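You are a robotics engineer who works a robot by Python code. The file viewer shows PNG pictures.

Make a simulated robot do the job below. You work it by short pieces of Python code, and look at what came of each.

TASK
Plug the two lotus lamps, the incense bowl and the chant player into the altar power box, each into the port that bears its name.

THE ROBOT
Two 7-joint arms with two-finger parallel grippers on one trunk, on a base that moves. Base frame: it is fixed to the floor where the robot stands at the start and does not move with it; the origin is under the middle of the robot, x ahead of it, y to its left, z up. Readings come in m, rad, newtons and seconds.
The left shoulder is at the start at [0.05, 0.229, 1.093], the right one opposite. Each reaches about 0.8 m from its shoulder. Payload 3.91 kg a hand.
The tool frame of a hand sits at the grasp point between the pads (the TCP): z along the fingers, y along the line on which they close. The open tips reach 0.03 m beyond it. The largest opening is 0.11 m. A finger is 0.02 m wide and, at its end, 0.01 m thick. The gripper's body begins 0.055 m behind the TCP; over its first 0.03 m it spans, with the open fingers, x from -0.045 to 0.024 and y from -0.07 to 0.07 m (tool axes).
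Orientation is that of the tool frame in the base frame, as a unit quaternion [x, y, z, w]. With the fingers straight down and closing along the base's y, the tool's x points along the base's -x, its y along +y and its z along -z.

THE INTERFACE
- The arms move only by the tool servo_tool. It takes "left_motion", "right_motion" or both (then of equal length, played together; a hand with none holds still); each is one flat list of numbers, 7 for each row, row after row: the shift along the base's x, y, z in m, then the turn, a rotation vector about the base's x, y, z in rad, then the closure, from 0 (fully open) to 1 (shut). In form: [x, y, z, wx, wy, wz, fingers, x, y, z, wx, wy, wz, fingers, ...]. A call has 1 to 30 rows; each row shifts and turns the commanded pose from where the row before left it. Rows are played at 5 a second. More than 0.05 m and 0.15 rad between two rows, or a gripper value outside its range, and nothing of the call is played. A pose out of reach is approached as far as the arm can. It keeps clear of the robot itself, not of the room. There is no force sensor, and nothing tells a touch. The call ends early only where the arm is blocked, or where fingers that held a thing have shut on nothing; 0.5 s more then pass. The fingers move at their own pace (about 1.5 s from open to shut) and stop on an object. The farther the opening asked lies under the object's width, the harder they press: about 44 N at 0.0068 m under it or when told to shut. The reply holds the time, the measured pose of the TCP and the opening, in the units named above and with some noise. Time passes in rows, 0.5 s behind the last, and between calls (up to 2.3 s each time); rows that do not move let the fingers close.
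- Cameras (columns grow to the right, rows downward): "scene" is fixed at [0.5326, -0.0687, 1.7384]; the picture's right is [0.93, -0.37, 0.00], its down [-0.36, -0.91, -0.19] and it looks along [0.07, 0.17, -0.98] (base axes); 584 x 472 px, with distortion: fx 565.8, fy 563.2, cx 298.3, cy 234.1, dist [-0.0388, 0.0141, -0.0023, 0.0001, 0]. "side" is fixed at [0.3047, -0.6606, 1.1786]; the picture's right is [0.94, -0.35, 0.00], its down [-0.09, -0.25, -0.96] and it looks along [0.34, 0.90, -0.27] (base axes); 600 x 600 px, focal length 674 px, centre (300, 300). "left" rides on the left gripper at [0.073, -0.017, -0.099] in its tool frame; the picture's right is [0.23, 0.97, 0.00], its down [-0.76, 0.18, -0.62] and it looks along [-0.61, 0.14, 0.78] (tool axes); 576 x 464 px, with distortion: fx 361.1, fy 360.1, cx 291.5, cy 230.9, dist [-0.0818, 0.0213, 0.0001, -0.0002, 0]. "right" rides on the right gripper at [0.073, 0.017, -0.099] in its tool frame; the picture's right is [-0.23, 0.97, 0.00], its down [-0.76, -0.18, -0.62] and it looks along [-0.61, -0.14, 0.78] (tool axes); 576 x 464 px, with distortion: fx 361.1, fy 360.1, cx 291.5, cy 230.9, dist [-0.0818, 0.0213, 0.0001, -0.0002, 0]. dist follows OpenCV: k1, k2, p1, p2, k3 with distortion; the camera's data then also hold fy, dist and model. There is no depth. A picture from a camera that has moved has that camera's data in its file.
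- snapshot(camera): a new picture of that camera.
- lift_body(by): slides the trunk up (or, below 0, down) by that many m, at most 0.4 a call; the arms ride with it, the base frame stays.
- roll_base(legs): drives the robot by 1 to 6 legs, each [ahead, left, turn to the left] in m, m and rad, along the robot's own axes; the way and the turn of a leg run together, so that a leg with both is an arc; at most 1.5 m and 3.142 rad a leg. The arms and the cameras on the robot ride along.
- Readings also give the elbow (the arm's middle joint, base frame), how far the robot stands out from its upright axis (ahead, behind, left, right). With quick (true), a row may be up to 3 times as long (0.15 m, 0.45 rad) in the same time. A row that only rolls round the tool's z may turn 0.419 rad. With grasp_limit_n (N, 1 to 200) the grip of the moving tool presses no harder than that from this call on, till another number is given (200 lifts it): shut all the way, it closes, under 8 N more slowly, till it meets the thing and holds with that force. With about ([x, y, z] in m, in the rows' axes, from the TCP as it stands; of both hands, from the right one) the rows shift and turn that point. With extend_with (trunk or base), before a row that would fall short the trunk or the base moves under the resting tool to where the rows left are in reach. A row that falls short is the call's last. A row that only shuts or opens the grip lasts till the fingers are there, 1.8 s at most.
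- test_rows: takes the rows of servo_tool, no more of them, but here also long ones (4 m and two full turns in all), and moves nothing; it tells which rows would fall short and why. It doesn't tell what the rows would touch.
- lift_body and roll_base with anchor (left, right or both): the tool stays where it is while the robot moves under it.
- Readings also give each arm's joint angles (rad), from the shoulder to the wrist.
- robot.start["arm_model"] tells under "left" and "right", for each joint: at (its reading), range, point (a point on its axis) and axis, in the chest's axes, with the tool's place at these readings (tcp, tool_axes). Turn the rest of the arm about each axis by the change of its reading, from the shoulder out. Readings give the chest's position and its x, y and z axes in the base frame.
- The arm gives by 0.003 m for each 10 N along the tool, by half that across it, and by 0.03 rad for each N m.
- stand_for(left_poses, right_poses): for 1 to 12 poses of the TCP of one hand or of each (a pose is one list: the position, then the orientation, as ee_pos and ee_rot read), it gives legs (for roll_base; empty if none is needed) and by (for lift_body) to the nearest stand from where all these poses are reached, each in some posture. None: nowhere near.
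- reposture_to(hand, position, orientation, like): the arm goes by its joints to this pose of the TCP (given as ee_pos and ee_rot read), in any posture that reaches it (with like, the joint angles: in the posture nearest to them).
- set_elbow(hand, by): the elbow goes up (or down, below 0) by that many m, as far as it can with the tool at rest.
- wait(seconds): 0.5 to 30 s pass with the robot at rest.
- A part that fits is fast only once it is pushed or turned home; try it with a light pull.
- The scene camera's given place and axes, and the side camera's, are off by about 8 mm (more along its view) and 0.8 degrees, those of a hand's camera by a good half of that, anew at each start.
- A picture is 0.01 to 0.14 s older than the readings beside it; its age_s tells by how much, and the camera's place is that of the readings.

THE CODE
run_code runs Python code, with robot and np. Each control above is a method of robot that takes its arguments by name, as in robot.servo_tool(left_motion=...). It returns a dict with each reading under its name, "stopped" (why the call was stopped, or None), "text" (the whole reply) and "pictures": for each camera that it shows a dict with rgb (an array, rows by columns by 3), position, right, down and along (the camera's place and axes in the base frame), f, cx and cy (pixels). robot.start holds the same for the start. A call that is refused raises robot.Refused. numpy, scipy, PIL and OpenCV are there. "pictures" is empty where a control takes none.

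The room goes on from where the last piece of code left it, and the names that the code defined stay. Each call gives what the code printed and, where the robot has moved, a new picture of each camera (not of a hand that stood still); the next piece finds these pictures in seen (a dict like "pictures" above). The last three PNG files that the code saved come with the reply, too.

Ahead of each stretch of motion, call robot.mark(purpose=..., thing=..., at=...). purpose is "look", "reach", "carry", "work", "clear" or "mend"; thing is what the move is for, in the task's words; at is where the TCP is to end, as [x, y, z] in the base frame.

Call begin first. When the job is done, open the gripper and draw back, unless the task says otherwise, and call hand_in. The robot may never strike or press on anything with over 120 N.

Request:
begin()

```text
The code runs in /workdir/runs/start0.
clock: 0.0
left_ee_pos: [0.3761, 0.182, 1.0833]
left_ee_rot: [0.0, 1.0, 0.0, 0.0]
left_opening: 0.1099
left_joint angles: [1.808, 0.796, -1.239, 1.951, -1.208, 1.96, -1.883]
left_elbow: [0.272, 0.4373, 1.1535]
right_ee_pos: [0.4001, -0.1148, 1.1668]
right_ee_rot: [0.001, 1.0, 0.0, -0.001]
right_opening: 0.11
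right_joint angles: [2.028, 0.51, -1.311, 1.602, -1.115, 2.011, -1.89]
right_elbow: [0.2984, -0.3626, 1.2212]
trunk travel left (down, up): [-0.313, 0.19]
robot x, y, heading: [-0.0008, -0.0, -0.003]
stands out: [0.446, 0.295, 0.504, 0.431]
chest position: [0.0004, -0.0006, 1.0929]
chest axes: [[1.0, 0.0, 0.0], [0.0, 1.0, 0.0], [0.0, 0.0, 1.0]]
at 0 s; pictures: scene, right, left, side
```

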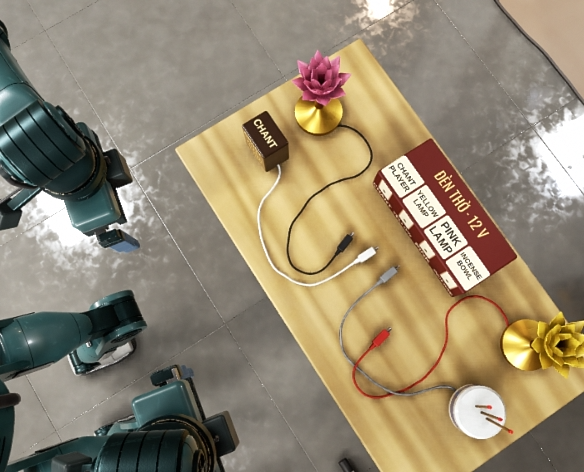

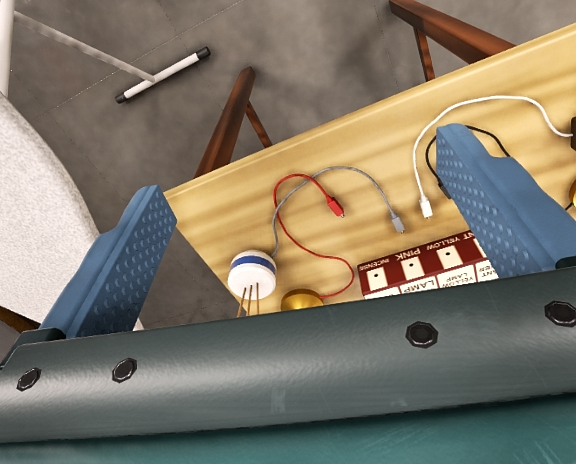

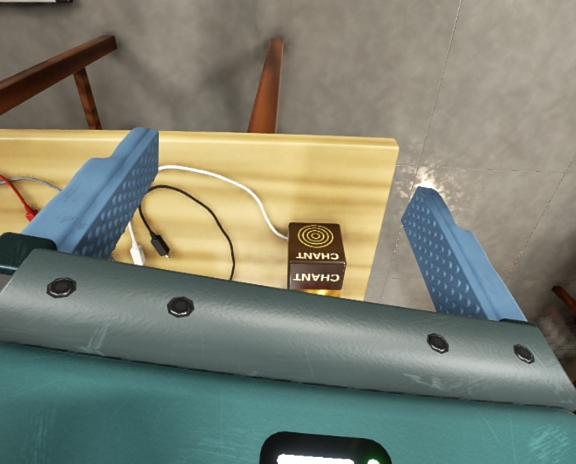

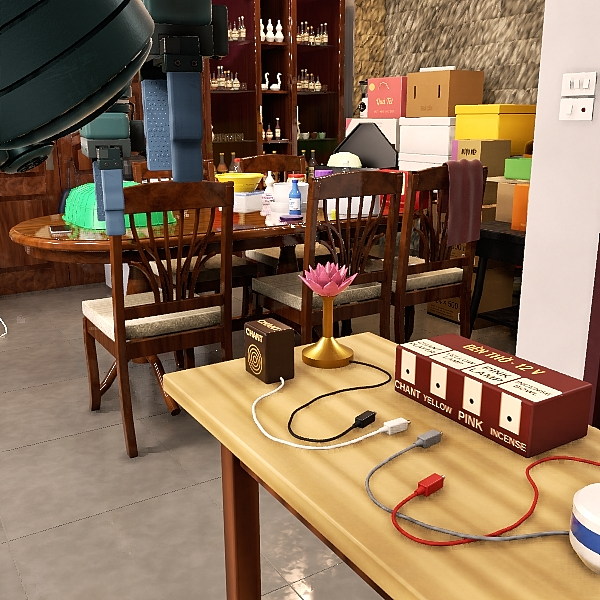

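```python
from PIL import Image
import cv2, json
print(robot.start.keys())
P=robot.start['pictures']
for k,v in P.items():
    print(k,{a:(b if a!='rgb' else b.shape) for a,b in v.items()})
print(robot.start['arm_model'])
def crop(img,box,s,name):
    im=Image.fromarray(img).crop(box)
    im=im.resize((int(im.width*s),int(im.height*s)),Image.BICUBIC); im.save(name)
crop(P['scene']['rgb'],(280,120,560,420),4,'a.png')
crop(P['side']['rgb'],(320,320,600,560),4,'b.png')
crop(P['right']['rgb'],(260,140,520,320),4,'c.png')
```

```text
dict_keys(['stopped', 'text', 'clock', 'left_ee_pos', 'left_ee_rot', 'left_opening', 'left_joint angles', 'left_elbow', 'right_ee_pos', 'right_ee_rot', 'right_opening', 'right_joint angles', 'right_elbow', 'trunk travel left (down, up)', 'robot x, y, heading', 'stands out', 'chest position', 'chest axes', 'pictures', 'arm_model'])
scene {'position': array([ 0.5326, -0.0687,  1.7384]), 'right': array([ 0.9286, -0.3711,  0.    ]), 'down': array([-0.3645, -0.9121, -0.1874]), 'along': array([ 0.0695,  0.174 , -0.9823]), 'f': 565.8, 'cx': 298.3, 'cy': 234.1, 'fy': 563.2, 'dist': array([-0.0388,  0.0141, -0.0023,  0.0001,  0.    ]), 'model': 'radial', 'age_s': 0.063, 'rgb': (472, 584, 3)}
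right {'position': array([ 0.328 , -0.0975,  1.2648]), 'right': array([0.2287, 0.9735, 0.0026]), 'down': array([ 0.7609, -0.1804,  0.6233]), 'along': array([ 0.6073, -0.1406, -0.782 ]), 'f': 361.1, 'cx': 291.5, 'cy': 230.9, 'fy': 360.1, 'dist': array([-0.0818,  0.0213,  0.0001, -0.0002,  0.    ]), 'model': 'radial', 'age_s': 0.04, 'rgb': (464, 576, 3)}
left {'position': array([0.3019, 0.1648, 1.1828]), 'right': array([-2.291e-01,  9.734e-01, -1.000e-04]), 'down': array([0.7602, 0.179 , 0.6245]), 'along': array([ 0.608 ,  0.1429, -0.7811]), 'f': 361.1, 'cx': 291.5, 'cy': 230.9, 'fy': 360.1, 'dist': array([-0.0818,  0.0213,  0.0001, -0.0002,  0.    ]), 'model': 'radial', 'age_s': 0.023, 'rgb': (464, 576, 3)}
side {'position': array([ 0.3047, -0.6606,  1.1786]), 'right': array([ 0.9367, -0.3501,  0.    ]), 'down': array([-0.0941, -0.2517, -0.9632]), 'along': array([ 0.3372,  0.9023, -0.2687]), 'f': 674.0, 'cx': 300.0, 'cy': 300.0, 'age_s': 0.063, 'rgb': (600, 600, 3)}
{'left': {'at': [1.80746, 0.79535, -1.24006, 1.95198, -1.20742, 1.95913, -1.88304], 'range': [[-1.15192, 2.96706], [-0.40143, 2.56563], [-2.56563, 2.56563], [0.03491, 2.51327], [-2.86234, 2.86234], [-2.00713, 2.00713], [-3.00197, 3.00197]], 'point': [[0.05, 0.1646, 0.0], [0.05, 0.229, 0.0], [0.1133, 0.2954, 0.0153], [0.2726, 0.4371, 0.0604], [0.3169, 0.361, 0.1033], [0.3752, 0.1814, 0.1806], [0.3752, 0.1814, 0.1256]], 'axis': [[0.0, -1.0, 0.0], [-0.2344, 0.0, 0.9721], [-0.6805, -0.7141, -0.1641], [0.4472, -0.2274, -0.8651], [-0.2855, 0.8803, -0.379], [0.9512, 0.3085, -0.0002], [0.0001, 0.0004, 1.0]], 'slides': [False, False, False, False, False, False, False], 'tcp': [0.3752, 0.1813, -0.0094], 'tool_axes': [[-1.0, -0.0013, 0.0001], [-0.0013, 1.0, -0.0004], [-0.0001, -0.0004, -1.0]]}, 'right': {'at': [2.02737,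 0.51016, -1.31109, 1.60256, -1.11474, 2.00992, -1.89002], 'range': [[-1.15192, 2.96706], [-0.40143, 2.56563], [-2.56563, 2.56563], [0.03491, 2.51327], [-2.86234, 2.86234], [-2.00713, 2.00713], [-3.00197, 3.00197]], 'point': [[0.05, -0.1646, 0.0], [0.05, -0.229, 0.0], [0.1228, -0.2744, 0.0358], [0.299, -0.3635, 0.128], [0.3423, -0.2903, 0.1769], [0.4005, -0.1152, 0.2638], [0.4005, -0.1151, 0.2088]], 'axis': [[0.0, -1.0, 0.0], [0.4408, 0.0, -0.8976], [0.7833, -0.4883, 0.3847], [-0.5386, -0.2241, 0.8122], [0.2853, 0.8585, 0.4261], [-0.949, 0.3154, -0.0001], [0.0004, 0.0009, -1.0]], 'slides': [False, False, False, False, False, False, False], 'tcp': [0.4006, -0.115, 0.0738], 'tool_axes': [[-1.0, 0.0017, -0.0004], [0.0017, 1.0, 0.0009], [0.0004, 0.0009, -1.0]]}}
at 0 s; pictures: a.png, b.png, c.png
```

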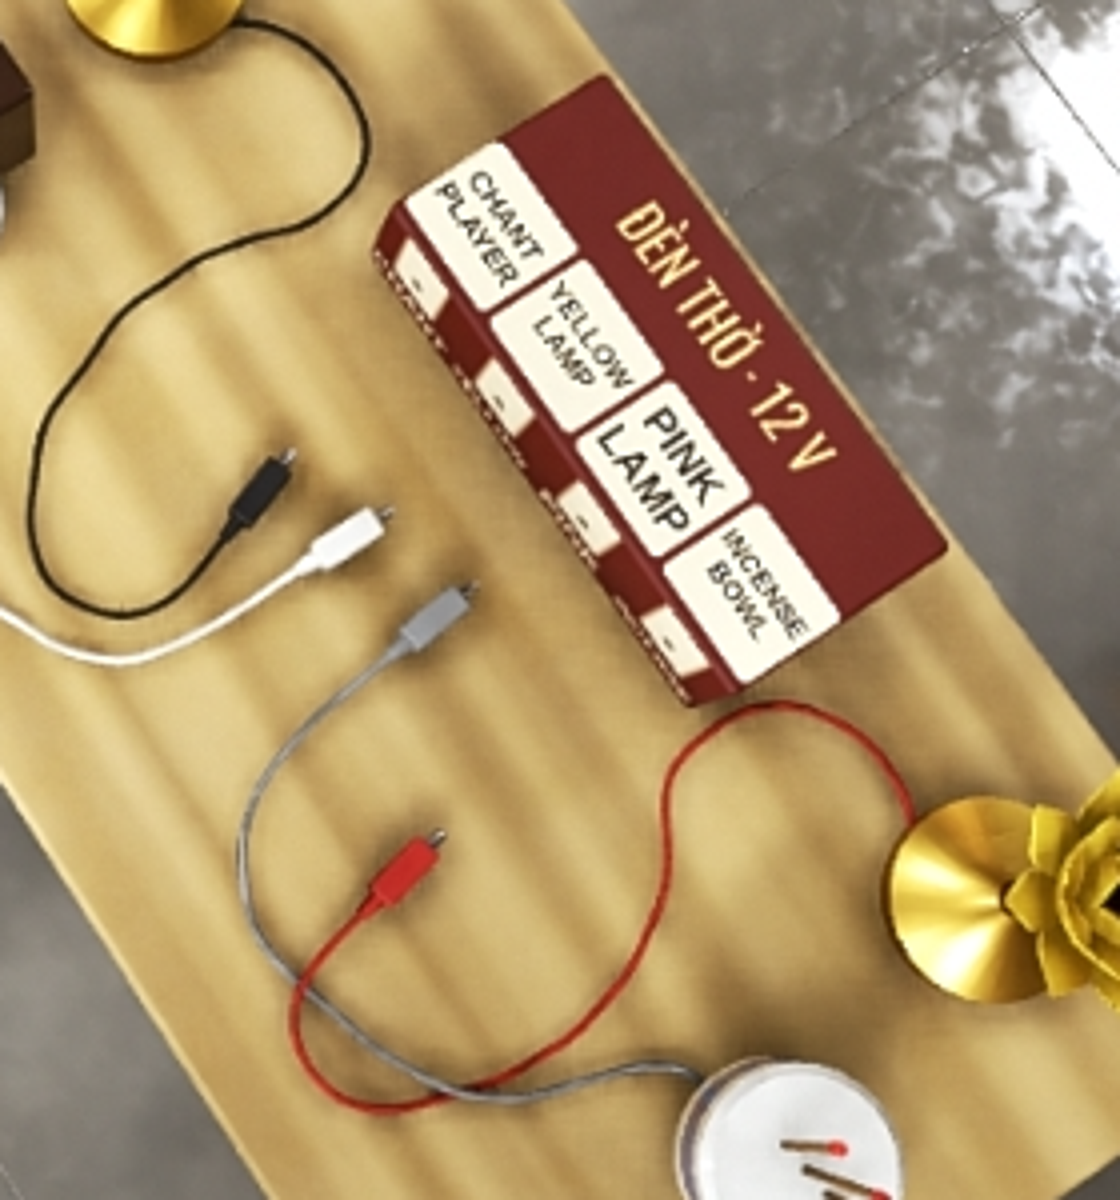

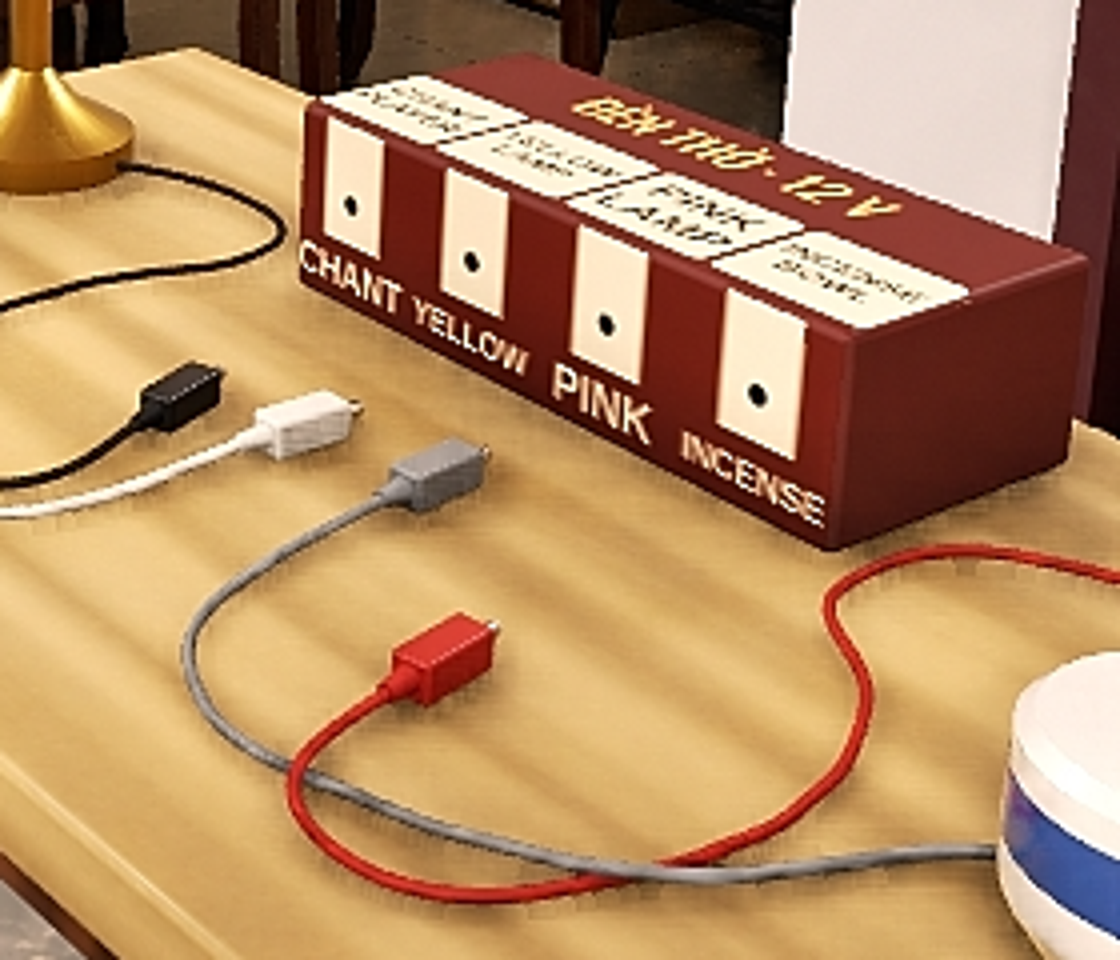

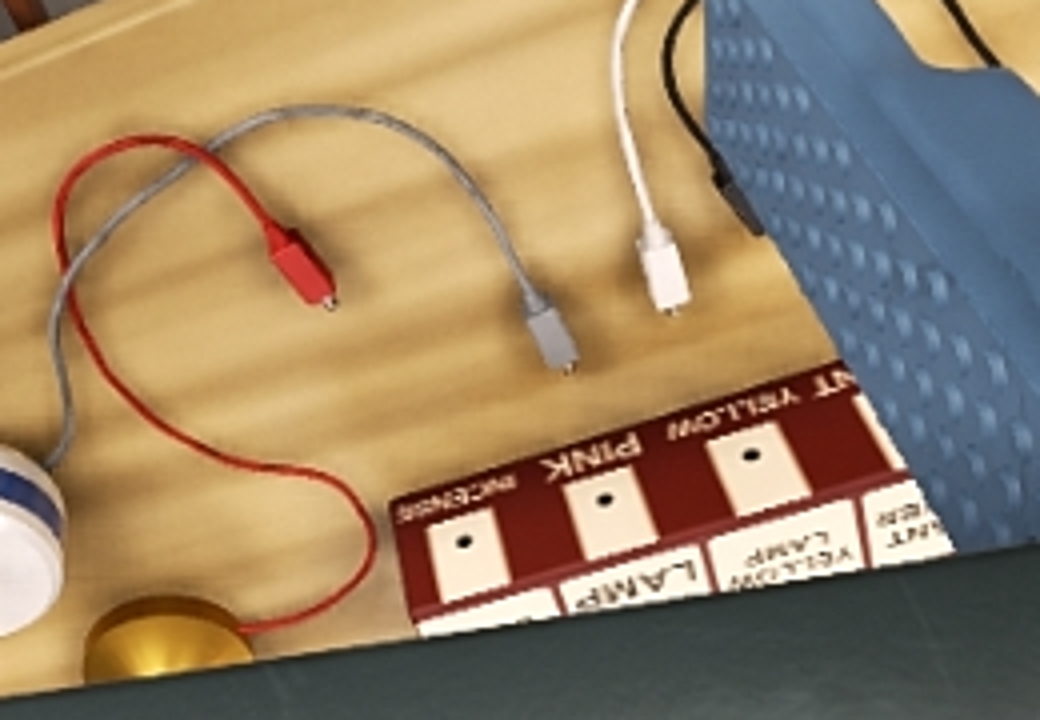

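```python
from scipy.spatial.transform import Rotation as R
from scipy.optimize import least_squares
def snap(cam,n=6):
    ims=[];pos=[];ax=[]
    for i in range(n):
        r=robot.snapshot(camera=cam); p=r['pictures'][cam]; ims.append(p['rgb'].astype(float))
        pos.append(p['position']); ax.append([p['right'],p['down'],p['along']])
    p=dict(p); p['rgb']=np.clip(np.mean(ims,0)+.5,0,255).astype(np.uint8); p['flt']=np.mean(ims,0)
    p['position']=np.mean(pos,0); A=np.mean(ax,0); U,_,V=np.linalg.svd(A); A=U@V
    p['right'],p['down'],p['along']=A
    p['pos_sd']=np.std(pos,0)
    return p,r
S0={}
for c in ['scene','side','left','right']:
    S0[c],r=snap(c); print(c,S0[c]['position'],S0[c]['pos_sd'])
print(r['text'])
def gcrop(img,box,s,name,step=10,pts=None):
    from PIL import ImageDraw
    im=Image.fromarray(img).crop(box)
    im=im.resize((int(im.width*s),int(im.height*s)),Image.BICUBIC)
    d=ImageDraw.Draw(im)
    if step:
        for x in range((box[0]//step+1)*step,box[2],step):
            X=(x-box[0]+.5)*s; d.line([(X,0),(X,8)],fill=(0,255,255)); d.text((X+2,8),str(x),fill=(0,255,255))
        for y in range((box[1]//step+1)*step,box[3],step):
            Y=(y-box[1]+.5)*s; d.line([(0,Y),(8,Y)],fill=(0,255,255)); d.text((10,Y-4),str(y),fill=(0,255,255))
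    if pts is not None:
        for (x,y) in pts:
            X=(x-box[0]+.5)*s;Y=(y-box[1]+.5)*s
            d.line([(X-4,Y),(X+4,Y)],fill=(0,255,0)); d.line([(X,Y-4),(X,Y+4)],fill=(0,255,0))
    im.save(name)
gcrop(S0['scene']['rgb'],(310,130,530,360),5,'a.png')
gcrop(S0['side']['rgb'],(340,325,600,510),5,'b.png')
gcrop(S0['right']['rgb'],(310,170,510,310),6,'c.png')
```

```text
scene [ 0.5326 -0.0687  1.7384] [0.00000000e+00 0.00000000e+00 2.22044605e-16]
side [ 0.3047 -0.6606  1.1786] [0. 0. 0.]
left [0.3019 0.1648 1.1828] [0.00000000e+00 2.77555756e-17 0.00000000e+00]
right [ 0.328  -0.0975  1.2648] [0.00000000e+00 1.38777878e-17 0.00000000e+00]
taken
at 0 s; pictures: a.png, b.png, c.png
```

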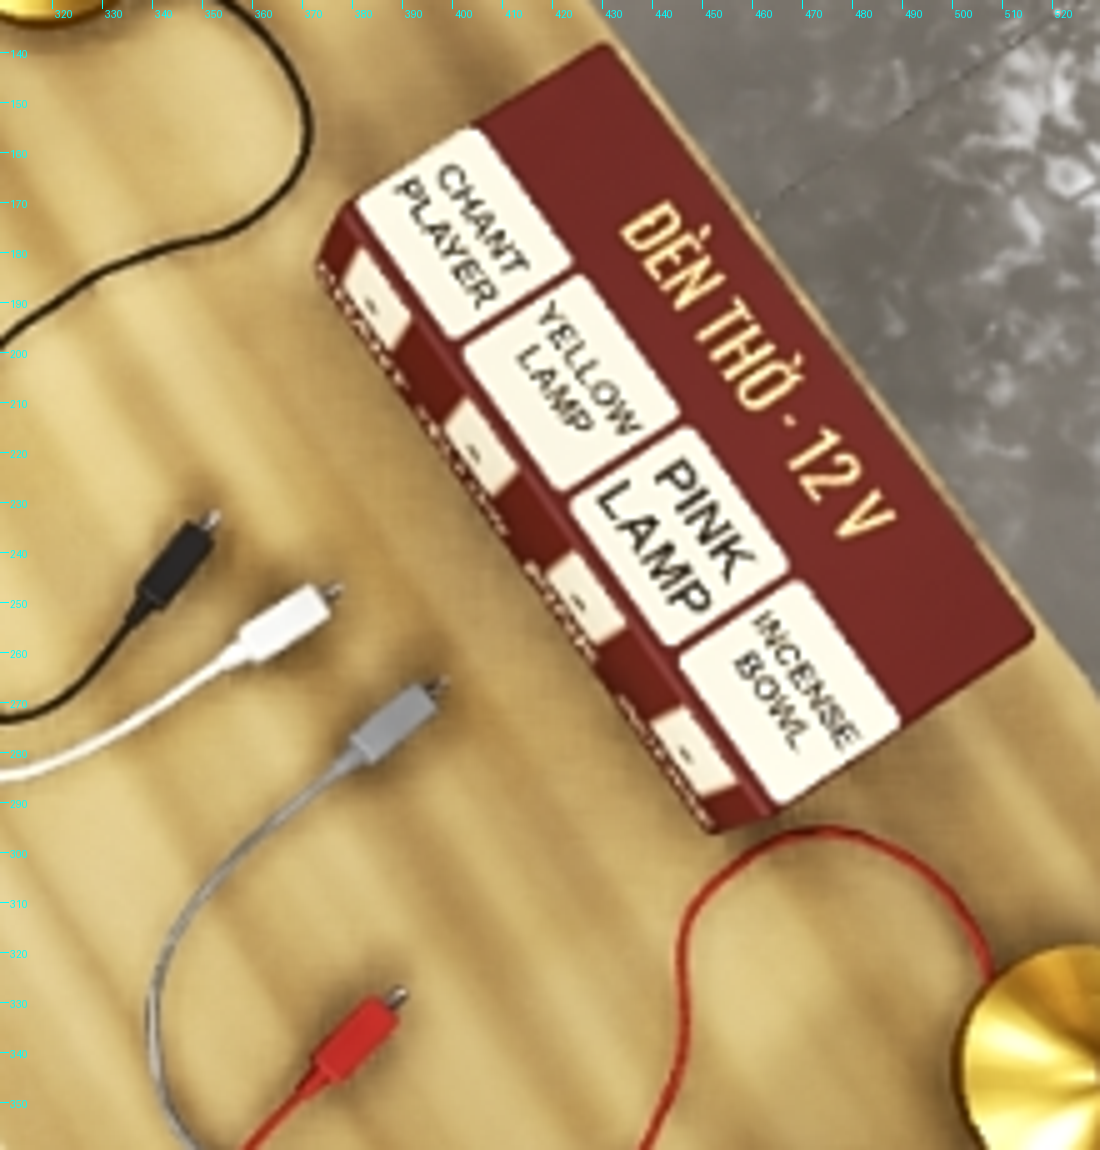

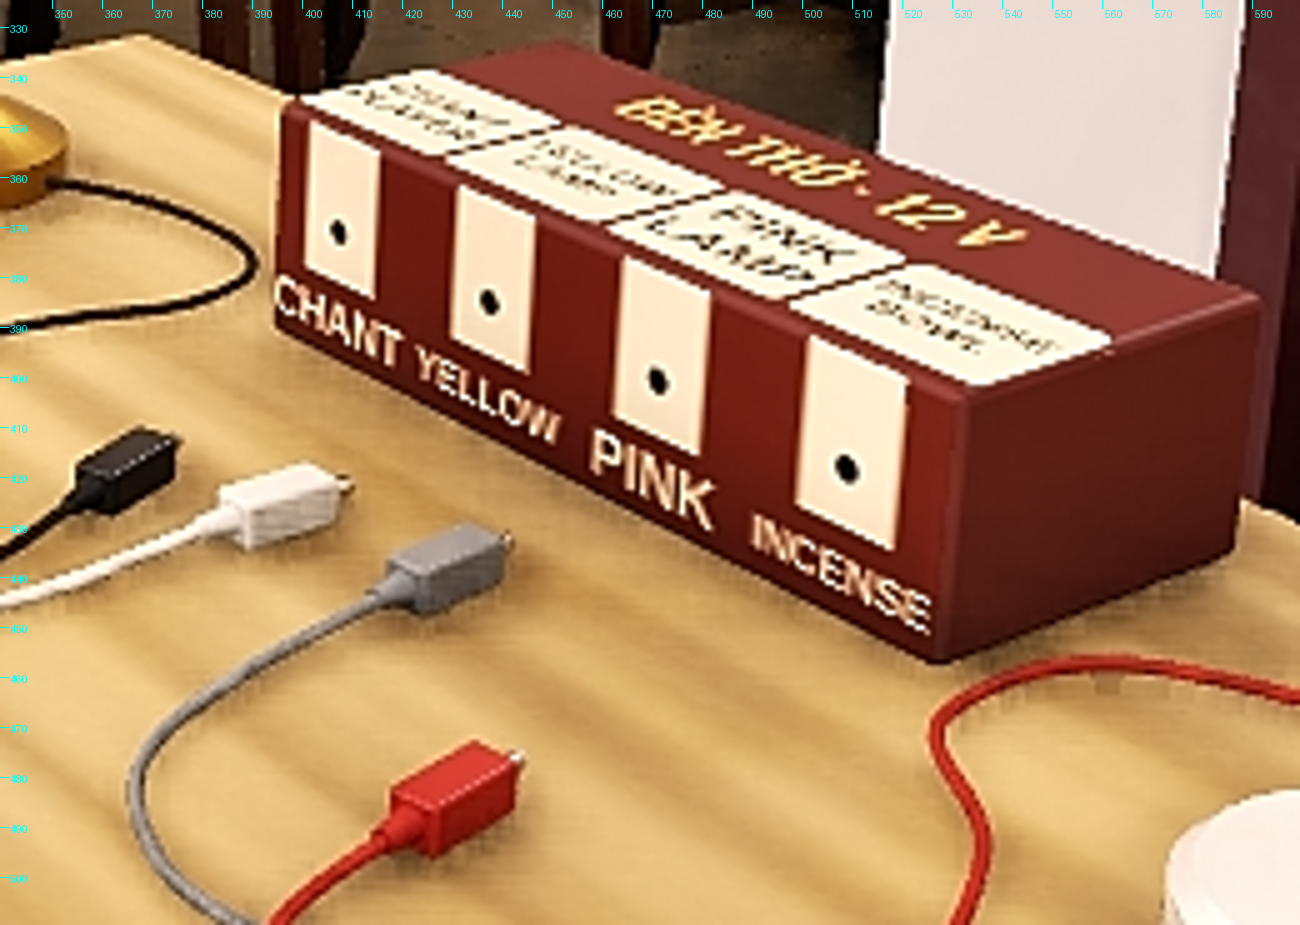

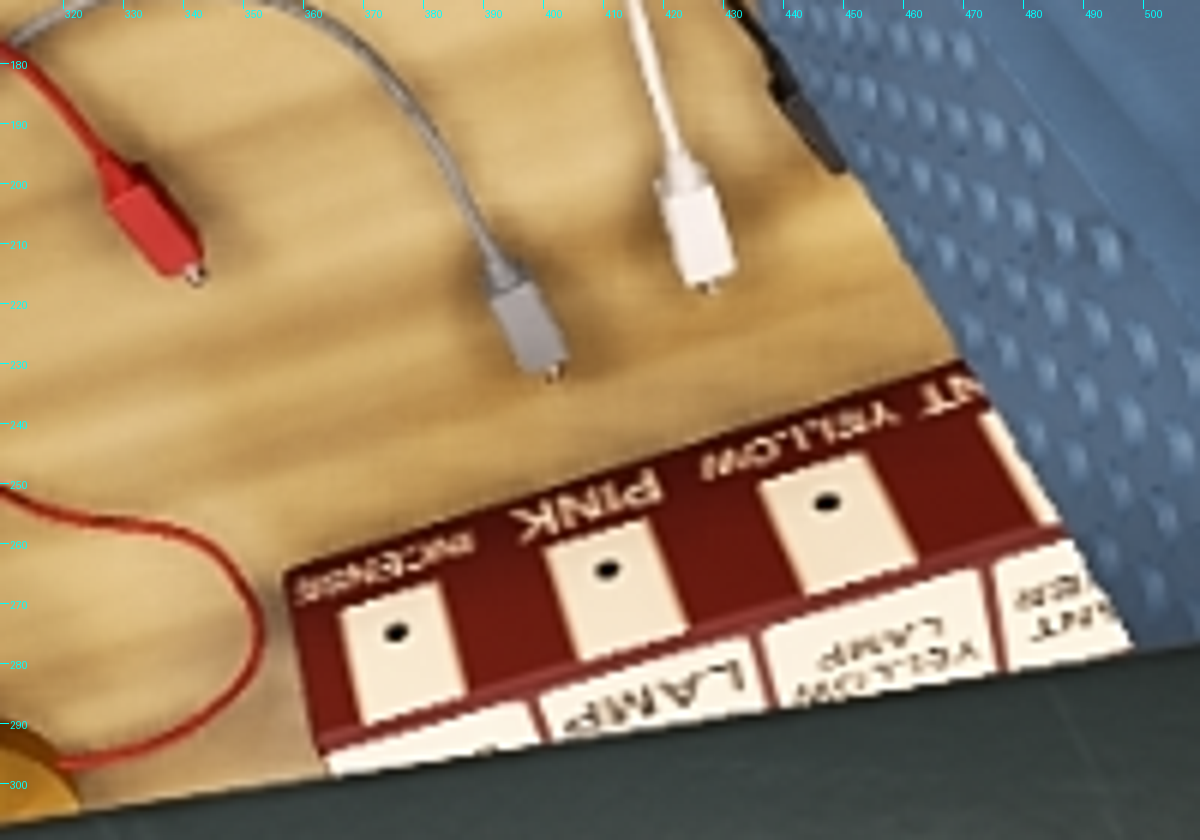

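```python
gcrop(S0['scene']['rgb'],(165,25,385,205),5,'a.png')
gcrop(S0['side']['rgb'],(150,250,400,460),5,'b.png')
gcrop(S0['left']['rgb'],(110,120,410,310),4,'c.png')
```

```text
at 0 s; pictures: a.png, b.png, c.png
```

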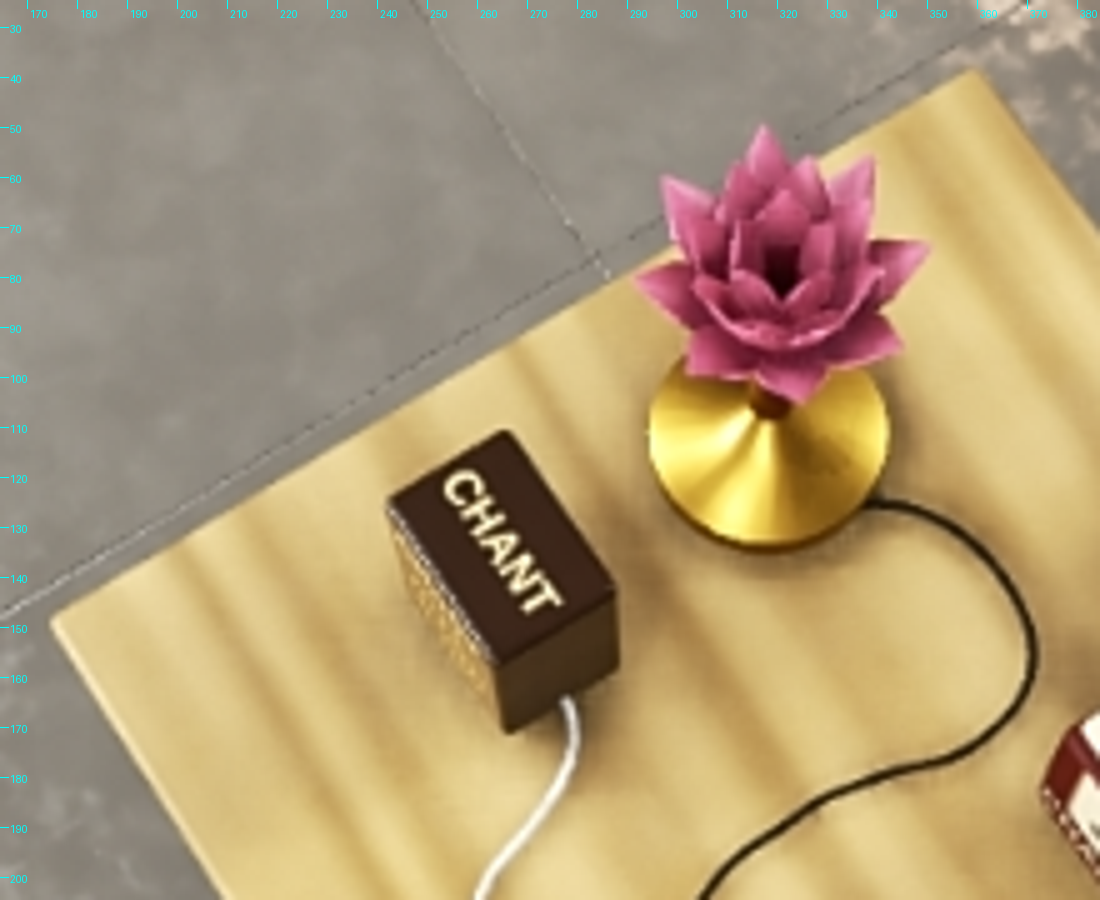

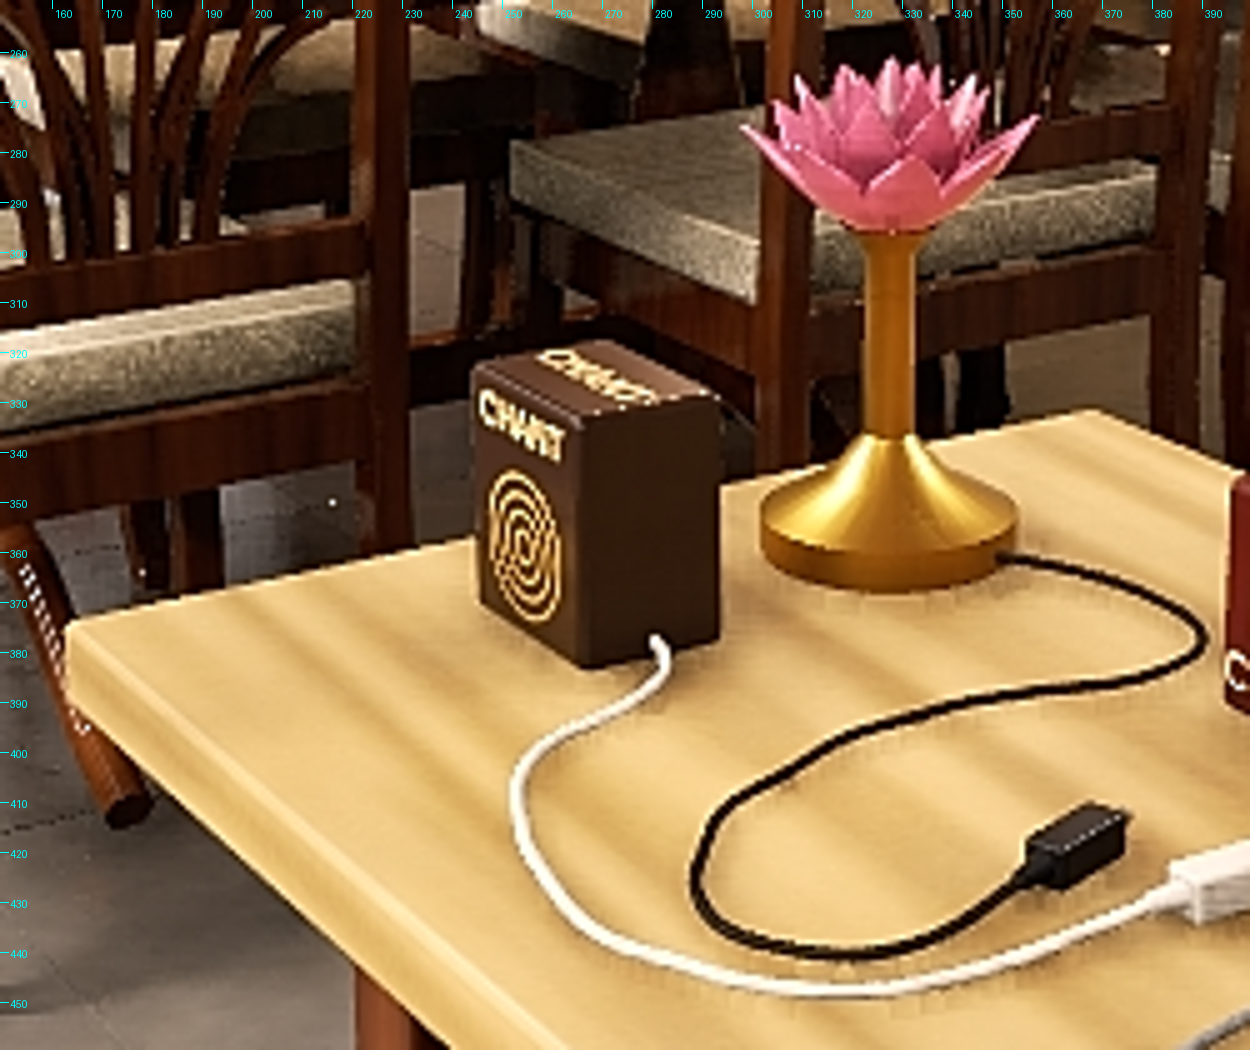

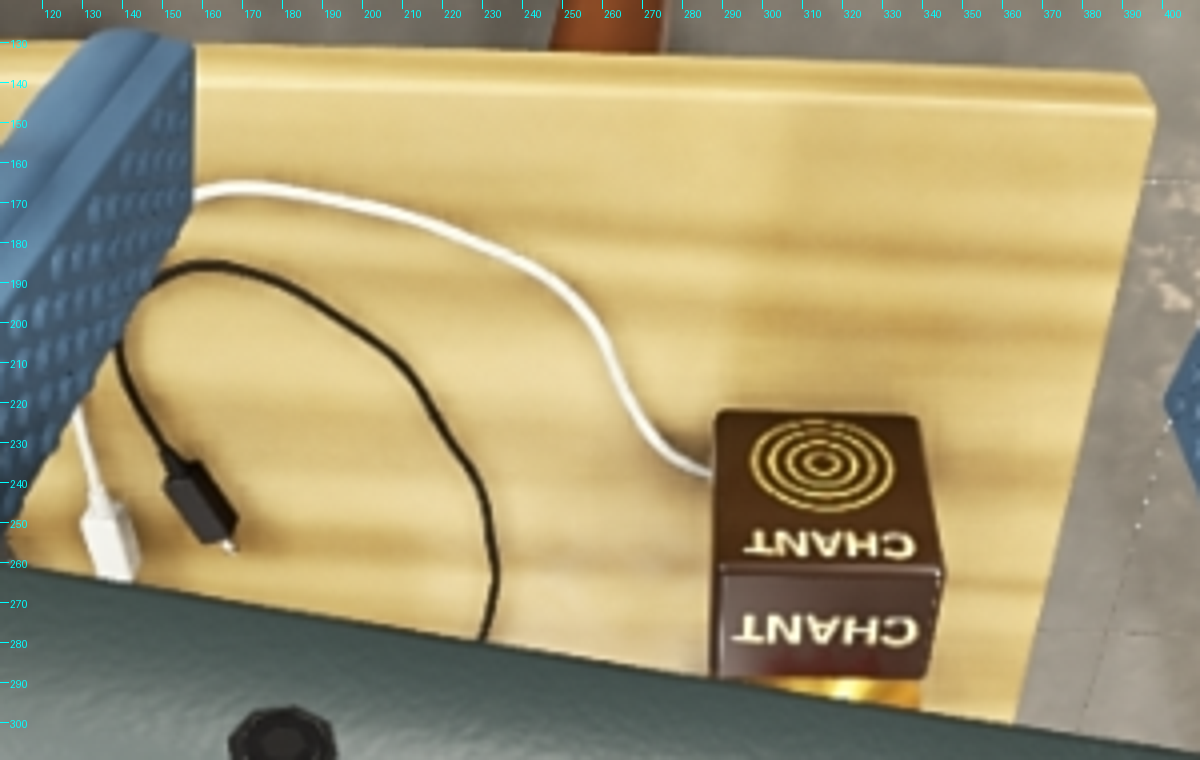

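```python
def px(box0,s,X,Y): return np.array([box0[0]+X/s-.5,box0[1]+Y/s-.5])
def camRt(p,c=None):
    Rm=np.array([p['right'],p['down'],p['along']]).T; t=np.array(p['position'],float)
    if c is not None:
        t=t+Rm@c[:3]; Rm=Rm@R.from_rotvec(c[3:6]).as_matrix()
    return Rm,t
def proj(p,X,c=None):
    Rm,t=camRt(p,c); Y=(np.atleast_2d(X)-t)@Rm
    x=Y[:,0]/Y[:,2]; y=Y[:,1]/Y[:,2]
    k1,k2,p1,p2,k3=p.get('dist',np.zeros(5)); r2=x*x+y*y; g=1+k1*r2+k2*r2**2+k3*r2**3
    xd=x*g+2*p1*x*y+p2*(r2+2*x*x); yd=y*g+p1*(r2+2*y*y)+2*p2*x*y
    o=np.stack([p['f']*xd+p['cx'],p.get('fy',p['f'])*yd+p['cy']],1)
    return o if np.ndim(X)>1 else o[0]
def ray(p,uv,c=None):
    K=np.array([[p['f'],0,p['cx']],[0,p.get('fy',p['f']),p['cy']],[0,0,1]])
    n=cv2.undistortPoints(np.array(uv,float).reshape(1,1,2),K,np.array(p.get('dist',np.zeros(5)),float)).ravel()
    Rm,t=camRt(p,c); d=Rm@np.array([n[0],n[1],1]); return t,d/np.linalg.norm(d)
def onz(p,uv,z,c=None):
    t,d=ray(p,uv,c); return t+d*(z-t[2])/d[2]
VIEWS={k+'0':(k,S0[k]) for k in S0}
OBS=[]
def add(view,box0,s,d,sd=0.6):
    for n,(X,Y) in d.items(): OBS.append((view,n,px(box0,s,X,Y),sd))
add('scene0',(310,130),5,dict(hC=(371,305),hY=(474,453),hP=(579,602),hI=(685,754)),.3)
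add('scene0',(310,130),5,dict(tK=(217,512),tW=(340,589),tG=(447,680),tR=(405,988),fbI=(711,835),ftI=(775,812),btI=(1037,637),btC=(607,41),ftC=(347,203),fbC=(313,265)),.8)
add('side0',(340,325),5,dict(hC=(338,232),hY=(489,302),hP=(658,381),hI=(847,468)),.3)
add('side0',(340,325),5,dict(tK=(180,440),tW=(351,483),tG=(512,538),tR=(521,757),fbI=(938,665),ftI=(963,395),btI=(1260,293),btC=(560,41),ftC=(281,100),fbC=(275,328)),.8)
add('right0',(310,170),6,dict(hY=(827,502),hP=(608,569),hI=(397,632)),.3)
add('right0',(310,170),6,dict(tW=(709,293),tG=(555,380),tR=(199,283),fbI=(283,573),ftI=(320,750)),.8)
add('scene0',(165,25),5,dict(T1=(50,620),T2=(975,68),c1=(387,502),c2=(497,662),c3=(616,586),c4=(507,428),c5=(508,734),c6=(620,665),cw=(566,700)),.8)
add('side0',(150,250),5,dict(T1=(68,625),T2=(1093,408),c1=(473,364),c2=(580,420),c3=(719,394),c4=(605,339),c5=(583,669),c6=(720,638),cw=(654,638),c7=(479,601),sp=(525,546)),.8)
add('left0',(110,120),4,dict(T1=(1157,113),c1=(943,572),c2=(716,567),c4=(925,680),c5=(716,410),c7=(917,416),sp=(822,463),tK=(233,551)),.8)
CAMS=['scene','side','left','right']
def solveBA(extra=None,verbose=True):
    names=sorted({o[1] for o in OBS if sum(q[1]==o[1] for q in OBS)>1})
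    X0=[]
    for n in names:
        A=np.zeros((3,3));b=np.zeros(3)
        for v,m,uv,sd in OBS:
            if m==n:
                t,d=ray(VIEWS[v][1],uv); M=np.eye(3)-np.outer(d,d); A+=M;b+=M@t
        X0.append(np.linalg.solve(A,b))
    def unpack(x):
        return {c:x[6*i:6*i+6] for i,c in enumerate(CAMS)},dict(zip(names,x[24:].reshape(-1,3)))
    def f(x):
        C,X=unpack(x); r=[]
        for v,n,uv,sd in OBS:
            if n in X: r+=list((proj(VIEWS[v][1],X[n],C[VIEWS[v][0]])-uv)/sd)
        for c in CAMS:
            s=1 if c in('scene','side') else .55
            r+=list(C[c]/(s*np.array([.005,.005,.008,.008,.008,.008])))
        if extra: r+=list(extra(C,X))
        return np.array(r)
    s=least_squares(f,np.r_[np.zeros(24),np.ravel(X0)],x_scale=0.005)
    C,X=unpack(s.x); cov=np.linalg.inv(s.jac.T@s.jac); Cs,Xs=unpack(np.sqrt(np.diag(cov)))
    if verbose:
        print('chi',np.sum(s.fun**2),len(s.fun)-len(s.x))
        for c in CAMS: print(c,C[c].round(4),Cs[c].round(4))
        for n in names: print(n,X[n].round(4),Xs[n].round(4))
    return C,X
def ex(C,X):
    r=[]
    for g,sd in ((['hC','hY','hP','hI'],.0002),(['T1','T2','c5','c6','c7','fbI','fbC'],.0015),(['ftI','btI','btC','ftC'],.001),(['tK','tW','tG','tR'],.001)):
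        z=np.array([X[n][2] for n in g]); r+=list((z-z.mean())/sd)
    return r
C,X=solveBA(ex)
d=X['hC']-X['hI']; print(np.linalg.norm(d)/3,np.degrees(np.arctan2(-d[0],d[1])))
```

```text
chi 20.0394085776812 72
scene [-0.0037 -0.0014 -0.0087  0.0035 -0.0017 -0.001 ] [0.004  0.0041 0.0047 0.0046 0.0045 0.004 ]
side [-0.0004 -0.0003  0.0085  0.0065  0.0018  0.0072] [0.0037 0.0036 0.0054 0.0031 0.0039 0.0036]
left [ 0.0007 -0.0004 -0.0011  0.0012  0.0013  0.0001] [0.0025 0.0023 0.0033 0.0039 0.004  0.0037]
right [-0.0017  0.0009  0.005  -0.002  -0.0039 -0.0016] [0.0023 0.0023 0.0032 0.0036 0.0037 0.0035]
T1 [0.4506 0.3295 0.7967] [0.0031 0.004  0.0049]
T2 [0.8375 0.4054 0.7971] [0.0057 0.005  0.0051]
btC [0.8541 0.1622 0.865 ] [0.0053 0.0033 0.0044]
btI [ 0.8991 -0.0702  0.8655] [0.0056 0.0028 0.0044]
c1 [0.5722 0.2945 0.8752] [0.0036 0.0037 0.0043]
c2 [0.5855 0.2292 0.8754] [0.0035 0.0032 0.0042]
c3 [0.6315 0.2393 0.8752] [0.0038 0.0036 0.0044]
c4 [0.6178 0.3039 0.8755] [0.0039 0.0038 0.0043]
c5 [0.5851 0.2291 0.7986] [0.0036 0.0033 0.0048]
c6 [0.631  0.2388 0.798 ] [0.0039 0.0037 0.0049]
c7 [0.5724 0.2952 0.7982] [0.0037 0.0039 0.0049]
cw [0.6079 0.2318 0.8044] [0.0038 0.0037 0.0049]
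fbC [0.7498 0.1421 0.7972] [0.0046 0.0032 0.0049]
fbI [ 0.7954 -0.0906  0.7977] [0.0048 0.0027 0.0048]
ftC [0.7512 0.1432 0.8652] [0.0045 0.0031 0.0044]
ftI [ 0.7973 -0.0897  0.8648] [0.0047 0.0026 0.0043]
hC [0.7531 0.114  0.8359] [0.0044 0.0028 0.0044]
hI [ 0.7879 -0.0627  0.8359] [0.0046 0.0025 0.0044]
hP [ 0.7765 -0.0039  0.8359] [0.0045 0.0025 0.0044]
hY [0.7647 0.0549 0.8359] [0.0045 0.0026 0.0044]
sp [0.5774 0.2616 0.8272] [0.0037 0.0036 0.0047]
tG [ 0.7331 -0.0093  0.8034] [0.0043 0.0026 0.0047]
tK [0.6839 0.0724 0.8031] [0.004  0.0027 0.0046]
tR [ 0.6787 -0.0993  0.8032] [0.0039 0.0026 0.0046]
tW [0.7122 0.0326 0.8033] [0.0042 0.0027 0.0047]
0.06002813865404485 11.159771051833244
at 0 s; pictures: none, as the robot has not moved
```

```python
sc=S0['scene']; 
for n,uv in dict(wheel=(135,350),wheel2=(75,372)).items(): print(n,onz(sc,uv,0.05,C['scene']).round(3))
print('wheel top',onz(sc,(145,325),0.2,C['scene']).round(3))
for n,(c,uv) in dict(l1=('left',(277,39)),l2=('left',(112,40)),r1=('right',(248,68)),r2=('right',(393,5)),iron1=('right',(208,51)),iron2=('right',(117,99))).items(): print(n,onz(S0[c],uv,0.0,C[c]).round(3))
print('table corner',onz(S0['right'],(165,195),.797,C['right']))
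plug0={}
for n,(a,b) in dict(K=((146,598),(203,531)),W=((248,647),(321,600)),G=((361,747),(428,694)),R=((323,1066),(388,1004))).items():
    A=onz(sc,px((310,130),5,*a),.807,C['scene']);B=onz(sc,px((310,130),5,*b),.807,C['scene'])
    yaw=np.arctan2(*(B-A)[1::-1]); plug0[n]=((A+B)/2,yaw); print(n,((A+B)/2).round(4),np.linalg.norm(B-A).round(4),np.degrees(yaw).round(1))
def Q(yaw): return (R.from_euler('z',yaw)*R.from_quat([0,1,0,0])).as_quat()
by=np.radians(11.16); U=np.array([np.cos(by),np.sin(by),0]); V=np.array([-np.sin(by),np.cos(by),0]); Z=np.array([0,0,1.])
poses=[]
for n in plug0: poses.append([*plug0[n][0][:2],.83,*Q(plug0[n][1])])
for n in ['hC','hY','hP','hI']: poses.append([*(X[n]-.012*U+.025*Z),*Q(by)])
for n in ['hC','hI']: poses.append([*(X[n]-.012*U+.1*Z),*Q(by)])
poses=[[float(a) for a in p] for p in poses]
print(robot.stand_for(right_poses=poses))
print(robot.stand_for(right_poses=[poses[i] for i in (2,3,5,7,9)],left_poses=[poses[i] for i in (0,1,4,6,8)]))
```

```text
wheel [0.071 0.093 0.05 ]
wheel2 [-0.116  0.097  0.05 ]
wheel top [0.158 0.132 0.2  ]
l1 [0.513 0.172 0.   ]
l2 [ 0.622 -0.316  0.   ]
r1 [ 0.603 -0.315  0.   ]
r2 [0.523 0.171 0.   ]
iron1 [ 0.52  -0.425  0.   ]
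iron2 [ 0.588 -0.797  0.   ]
table corner [ 0.57914095 -0.3596613   0.797     ]
K [0.6624 0.0607 0.807 ] 0.0303 27.9
W [0.689  0.0283 0.807 ] 0.0297 11.1
G [ 0.7103 -0.0158  0.807 ] 0.0291 16.2
R [ 0.6572 -0.1068  0.807 ] 0.0297 20.9
{'stopped': None, 'text': 'legs: [[0.15, 0.075, 0.0], [0.0, 0.0, 0.524]]\nby: 0.0', 'legs': [[0.15, 0.075, 0.0], [0.0, 0.0, 0.524]], 'by': 0.0, 'pictures': {}}
{'stopped': None, 'text': 'legs: [[0.3, -0.15, 0.0], [0.0, 0.0, 0.262]]\nby: 0.0', 'legs': [[0.3, -0.15, 0.0], [0.0, 0.0, 0.262]], 'by': 0.0, 'pictures': {}}
at 0 s; pictures: scene, side
```

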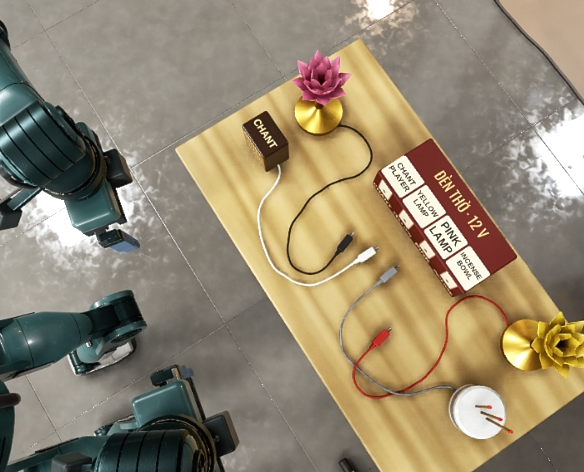

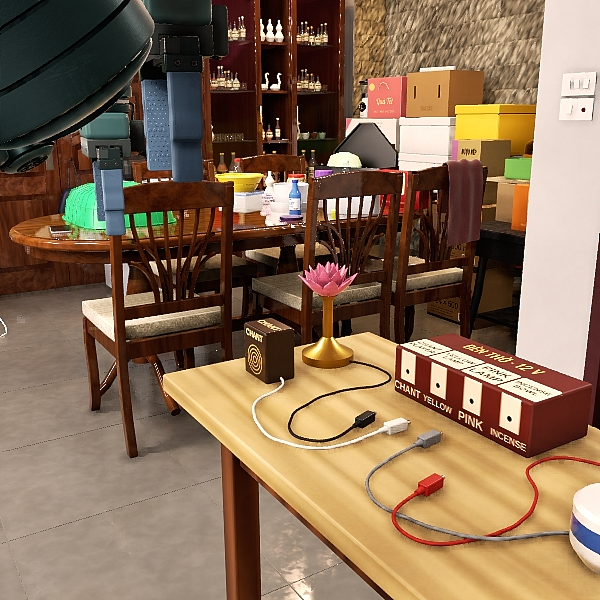

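```python
AM=robot.start['arm_model']
def fk(h,q):
    m=AM[h]; Rm=np.eye(3); t=np.zeros(3); el=None
    for i in range(7):
        if i==3: el=Rm@np.array(m['point'][3])+t
        a=np.array(m['axis'][i]);p=np.array(m['point'][i]); Ri=R.from_rotvec(a/np.linalg.norm(a)*(q[i]-m['at'][i])).as_matrix()
        t=t+Rm@(p-Ri@p); Rm=Rm@Ri
    return Rm@np.array(m['tcp'])+t, Rm@np.array(m['tool_axes']).T, el
def ik(h,pos,quat,base,zc,q0):
    Rb=R.from_euler('z',base[2]).as_matrix(); pc=Rb.T@(np.array(pos)-[base[0],base[1],zc]); Rc=Rb.T@R.from_quat(quat).as_matrix()
    lo,hi=np.array(AM[h]['range']).T
    def f(q):
        p,Rm,_=fk(h,q); return np.r_[(p-pc)*100,R.from_matrix(Rm@Rc.T).as_rotvec()*30,(q-q0)*.1]
    s=least_squares(f,np.clip(q0,lo+.02,hi-.02),bounds=(lo+.01,hi-.01))
    return s.x,np.linalg.norm(s.fun[:6]),Rb@fk(h,s.x)[2]+[base[0],base[1],zc]
q0=np.array(AM['right']['at'])
for base,zc in [((.2,.06,.35),1.093),((.22,.08,.3),1.093),((.24,.1,.195),1.093),((.2,.06,.35),1.15)]:
    print(base,zc)
    for p in poses:
        q,e,el=ik('right',p[:3],p[3:],base,zc,q0); print('  ',q.round(2),round(e,3),el.round(2))
```

```text
(0.2, 0.06, 0.35) 1.093
   [ 1.47  0.72 -1.68  1.86 -1.69  1.42 -2.14] 0.001 [ 0.62 -0.23  1.07]
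   [ 1.47  0.81 -1.67  1.82 -1.68  1.42 -1.96] 0.001 [ 0.61 -0.26  1.07]
   [ 1.48  0.92 -1.68  1.8  -1.67  1.4  -2.18] 0.001 [ 0.6  -0.29  1.07]
   [ 1.5   1.27 -1.74  2.09 -1.71  1.37 -2.32] 0.001 [ 0.53 -0.37  1.08]
   [ 1.53  0.51 -1.64  1.43 -1.59  1.48 -2.06] 0.0 [ 0.63 -0.17  1.08]
   [ 1.53  0.67 -1.64  1.52 -1.6   1.47 -2.14] 0.0 [ 0.63 -0.22  1.08]
   [ 1.53  0.83 -1.64  1.57 -1.6   1.47 -2.24] 0.0 [ 0.61 -0.26  1.08]
   [ 1.53  0.96 -1.65  1.58 -1.59  1.46 -2.37] 0.0 [ 0.59 -0.3   1.08]
   [ 1.65  0.51 -1.58  1.43 -1.51  1.61 -2.06] 0.0 [ 0.63 -0.17  1.11]
   [ 1.65  0.96 -1.58  1.58 -1.53  1.63 -2.37] 0.0 [ 0.59 -0.3   1.11]
(0.22, 0.08, 0.3) 1.093
   [ 1.47  0.72 -1.68  1.92 -1.71  1.43 -2.12] 0.001 [ 0.62 -0.23  1.07]
   [ 1.47  0.81 -1.67  1.88 -1.7   1.42 -1.95] 0.001 [ 0.61 -0.26  1.07]
   [ 1.47  0.93 -1.68  1.86 -1.68  1.41 -2.18] 0.001 [ 0.6  -0.29  1.07]
   [ 1.5   1.28 -1.75  2.13 -1.72  1.37 -2.33] 0.001 [ 0.52 -0.37  1.08]
   [ 1.53  0.52 -1.64  1.51 -1.6   1.48 -2.04] 0.0 [ 0.64 -0.17  1.08]
   [ 1.53  0.68 -1.64  1.59 -1.61  1.48 -2.12] 0.0 [ 0.63 -0.22  1.08]
   [ 1.53  0.83 -1.64  1.63 -1.61  1.47 -2.23] 0.0 [ 0.61 -0.26  1.08]
   [ 1.53  0.97 -1.65  1.63 -1.6   1.46 -2.37] 0.0 [ 0.59 -0.3   1.08]
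   [ 1.64  0.52 -1.57  1.52 -1.51  1.61 -2.04] 0.0 [ 0.64 -0.17  1.11]
   [ 1.65  0.97 -1.57  1.64 -1.52  1.63 -2.37] 0.0 [ 0.59 -0.3   1.11]
(0.24, 0.1, 0.195) 1.093
   [ 1.47  0.65 -1.69  1.93 -1.71  1.43 -2.14] 0.001 [ 0.62 -0.23  1.06]
   [ 1.46  0.74 -1.68  1.89 -1.7   1.43 -1.97] 0.001 [ 0.61 -0.26  1.07]
   [ 1.47  0.85 -1.68  1.86 -1.69  1.41 -2.2 ] 0.001 [ 0.59 -0.29  1.07]
   [ 1.49  1.2  -1.73  2.12 -1.72  1.38 -2.37] 0.001 [ 0.52 -0.37  1.08]
   [ 1.53  0.44 -1.64  1.53 -1.61  1.48 -2.05] 0.0 [ 0.64 -0.17  1.08]
   [ 1.53  0.6  -1.64  1.6  -1.61  1.48 -2.14] 0.0 [ 0.63 -0.22  1.08]
   [ 1.53  0.75 -1.64  1.63 -1.61  1.47 -2.25] 0.0 [ 0.61 -0.26  1.08]
   [ 1.53  0.88 -1.64  1.63 -1.6   1.47 -2.39] 0.0 [ 0.59 -0.3   1.08]
   [ 1.64  0.44 -1.57  1.53 -1.5   1.6  -2.05] 0.0 [ 0.64 -0.17  1.11]
   [ 1.64  0.88 -1.57  1.63 -1.52  1.63 -2.39] 0.0 [ 0.58 -0.3   1.11]
(0.2, 0.06, 0.35) 1.15
   [ 1.38  0.7  -1.74  1.79 -1.78  1.32 -2.14] 0.001 [ 0.62 -0.23  1.1 ]
   [ 1.37  0.78 -1.73  1.76 -1.77  1.31 -1.97] 0.001 [ 0.61 -0.25  1.1 ]
   [ 1.38  0.89 -1.74  1.74 -1.75  1.29 -2.19] 0.001 [ 0.6  -0.28  1.11]
   [ 1.39  1.22 -1.81  2.02 -1.81  1.24 -2.3 ] 0.001 [ 0.54 -0.36  1.12]
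   [ 1.44  0.49 -1.69  1.39 -1.65  1.38 -2.08] 0.0 [ 0.63 -0.16  1.11]
   [ 1.44  0.65 -1.69  1.48 -1.66  1.37 -2.15] 0.0 [ 0.62 -0.21  1.11]
   [ 1.44  0.8  -1.69  1.52 -1.66  1.35 -2.25] 0.0 [ 0.61 -0.26  1.12]
   [ 1.44  0.93 -1.69  1.53 -1.64  1.34 -2.37] 0.001 [ 0.59 -0.29  1.12]
   [ 1.56  0.51 -1.63  1.44 -1.57  1.51 -2.06] 0.0 [ 0.63 -0.17  1.15]
   [ 1.56  0.96 -1.63  1.58 -1.58  1.5  -2.37] 0.0 [ 0.59 -0.3   1.15]
at 0 s; pictures: none, as the robot has not moved
```

```python
robot.mark(purpose="reach",thing="incense bowl's plug",at=[0.618,0.085,1.167])
r=robot.roll_base(legs=[[0.21,0.03,0.33]]); print(r['text'])
last=r
```

```text
clock: 1.9
left_ee_pos: [0.5001, 0.3584, 1.0826]
left_ee_rot: [-0.165, 0.986, 0.0, -0.001]
left_opening: 0.1099
left_joint angles: [1.808, 0.796, -1.239, 1.951, -1.208, 1.96, -1.883]
left_elbow: [0.3166, 0.5678, 1.1498]
right_ee_pos: [0.62, 0.0867, 1.1671]
right_ee_rot: [-0.163, 0.987, 0.0, 0.0]
right_opening: 0.11
right_joint angles: [2.028, 0.51, -1.311, 1.602, -1.115, 2.011, -1.89]
right_elbow: [0.606, -0.18, 1.2219]
trunk travel left (down, up): [-0.313, 0.19]
robot x, y, heading: [0.205, 0.0642, 0.327]
stands out: [0.446, 0.295, 0.504, 0.431]
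chest position: [0.2029, 0.0652, 1.0925]
chest axes: [[0.946, 0.3241, -0.0003], [-0.3241, 0.946, -0.0002], [0.0002, 0.0003, 1.0]]
at 2 s; pictures: scene, right, left, side
```

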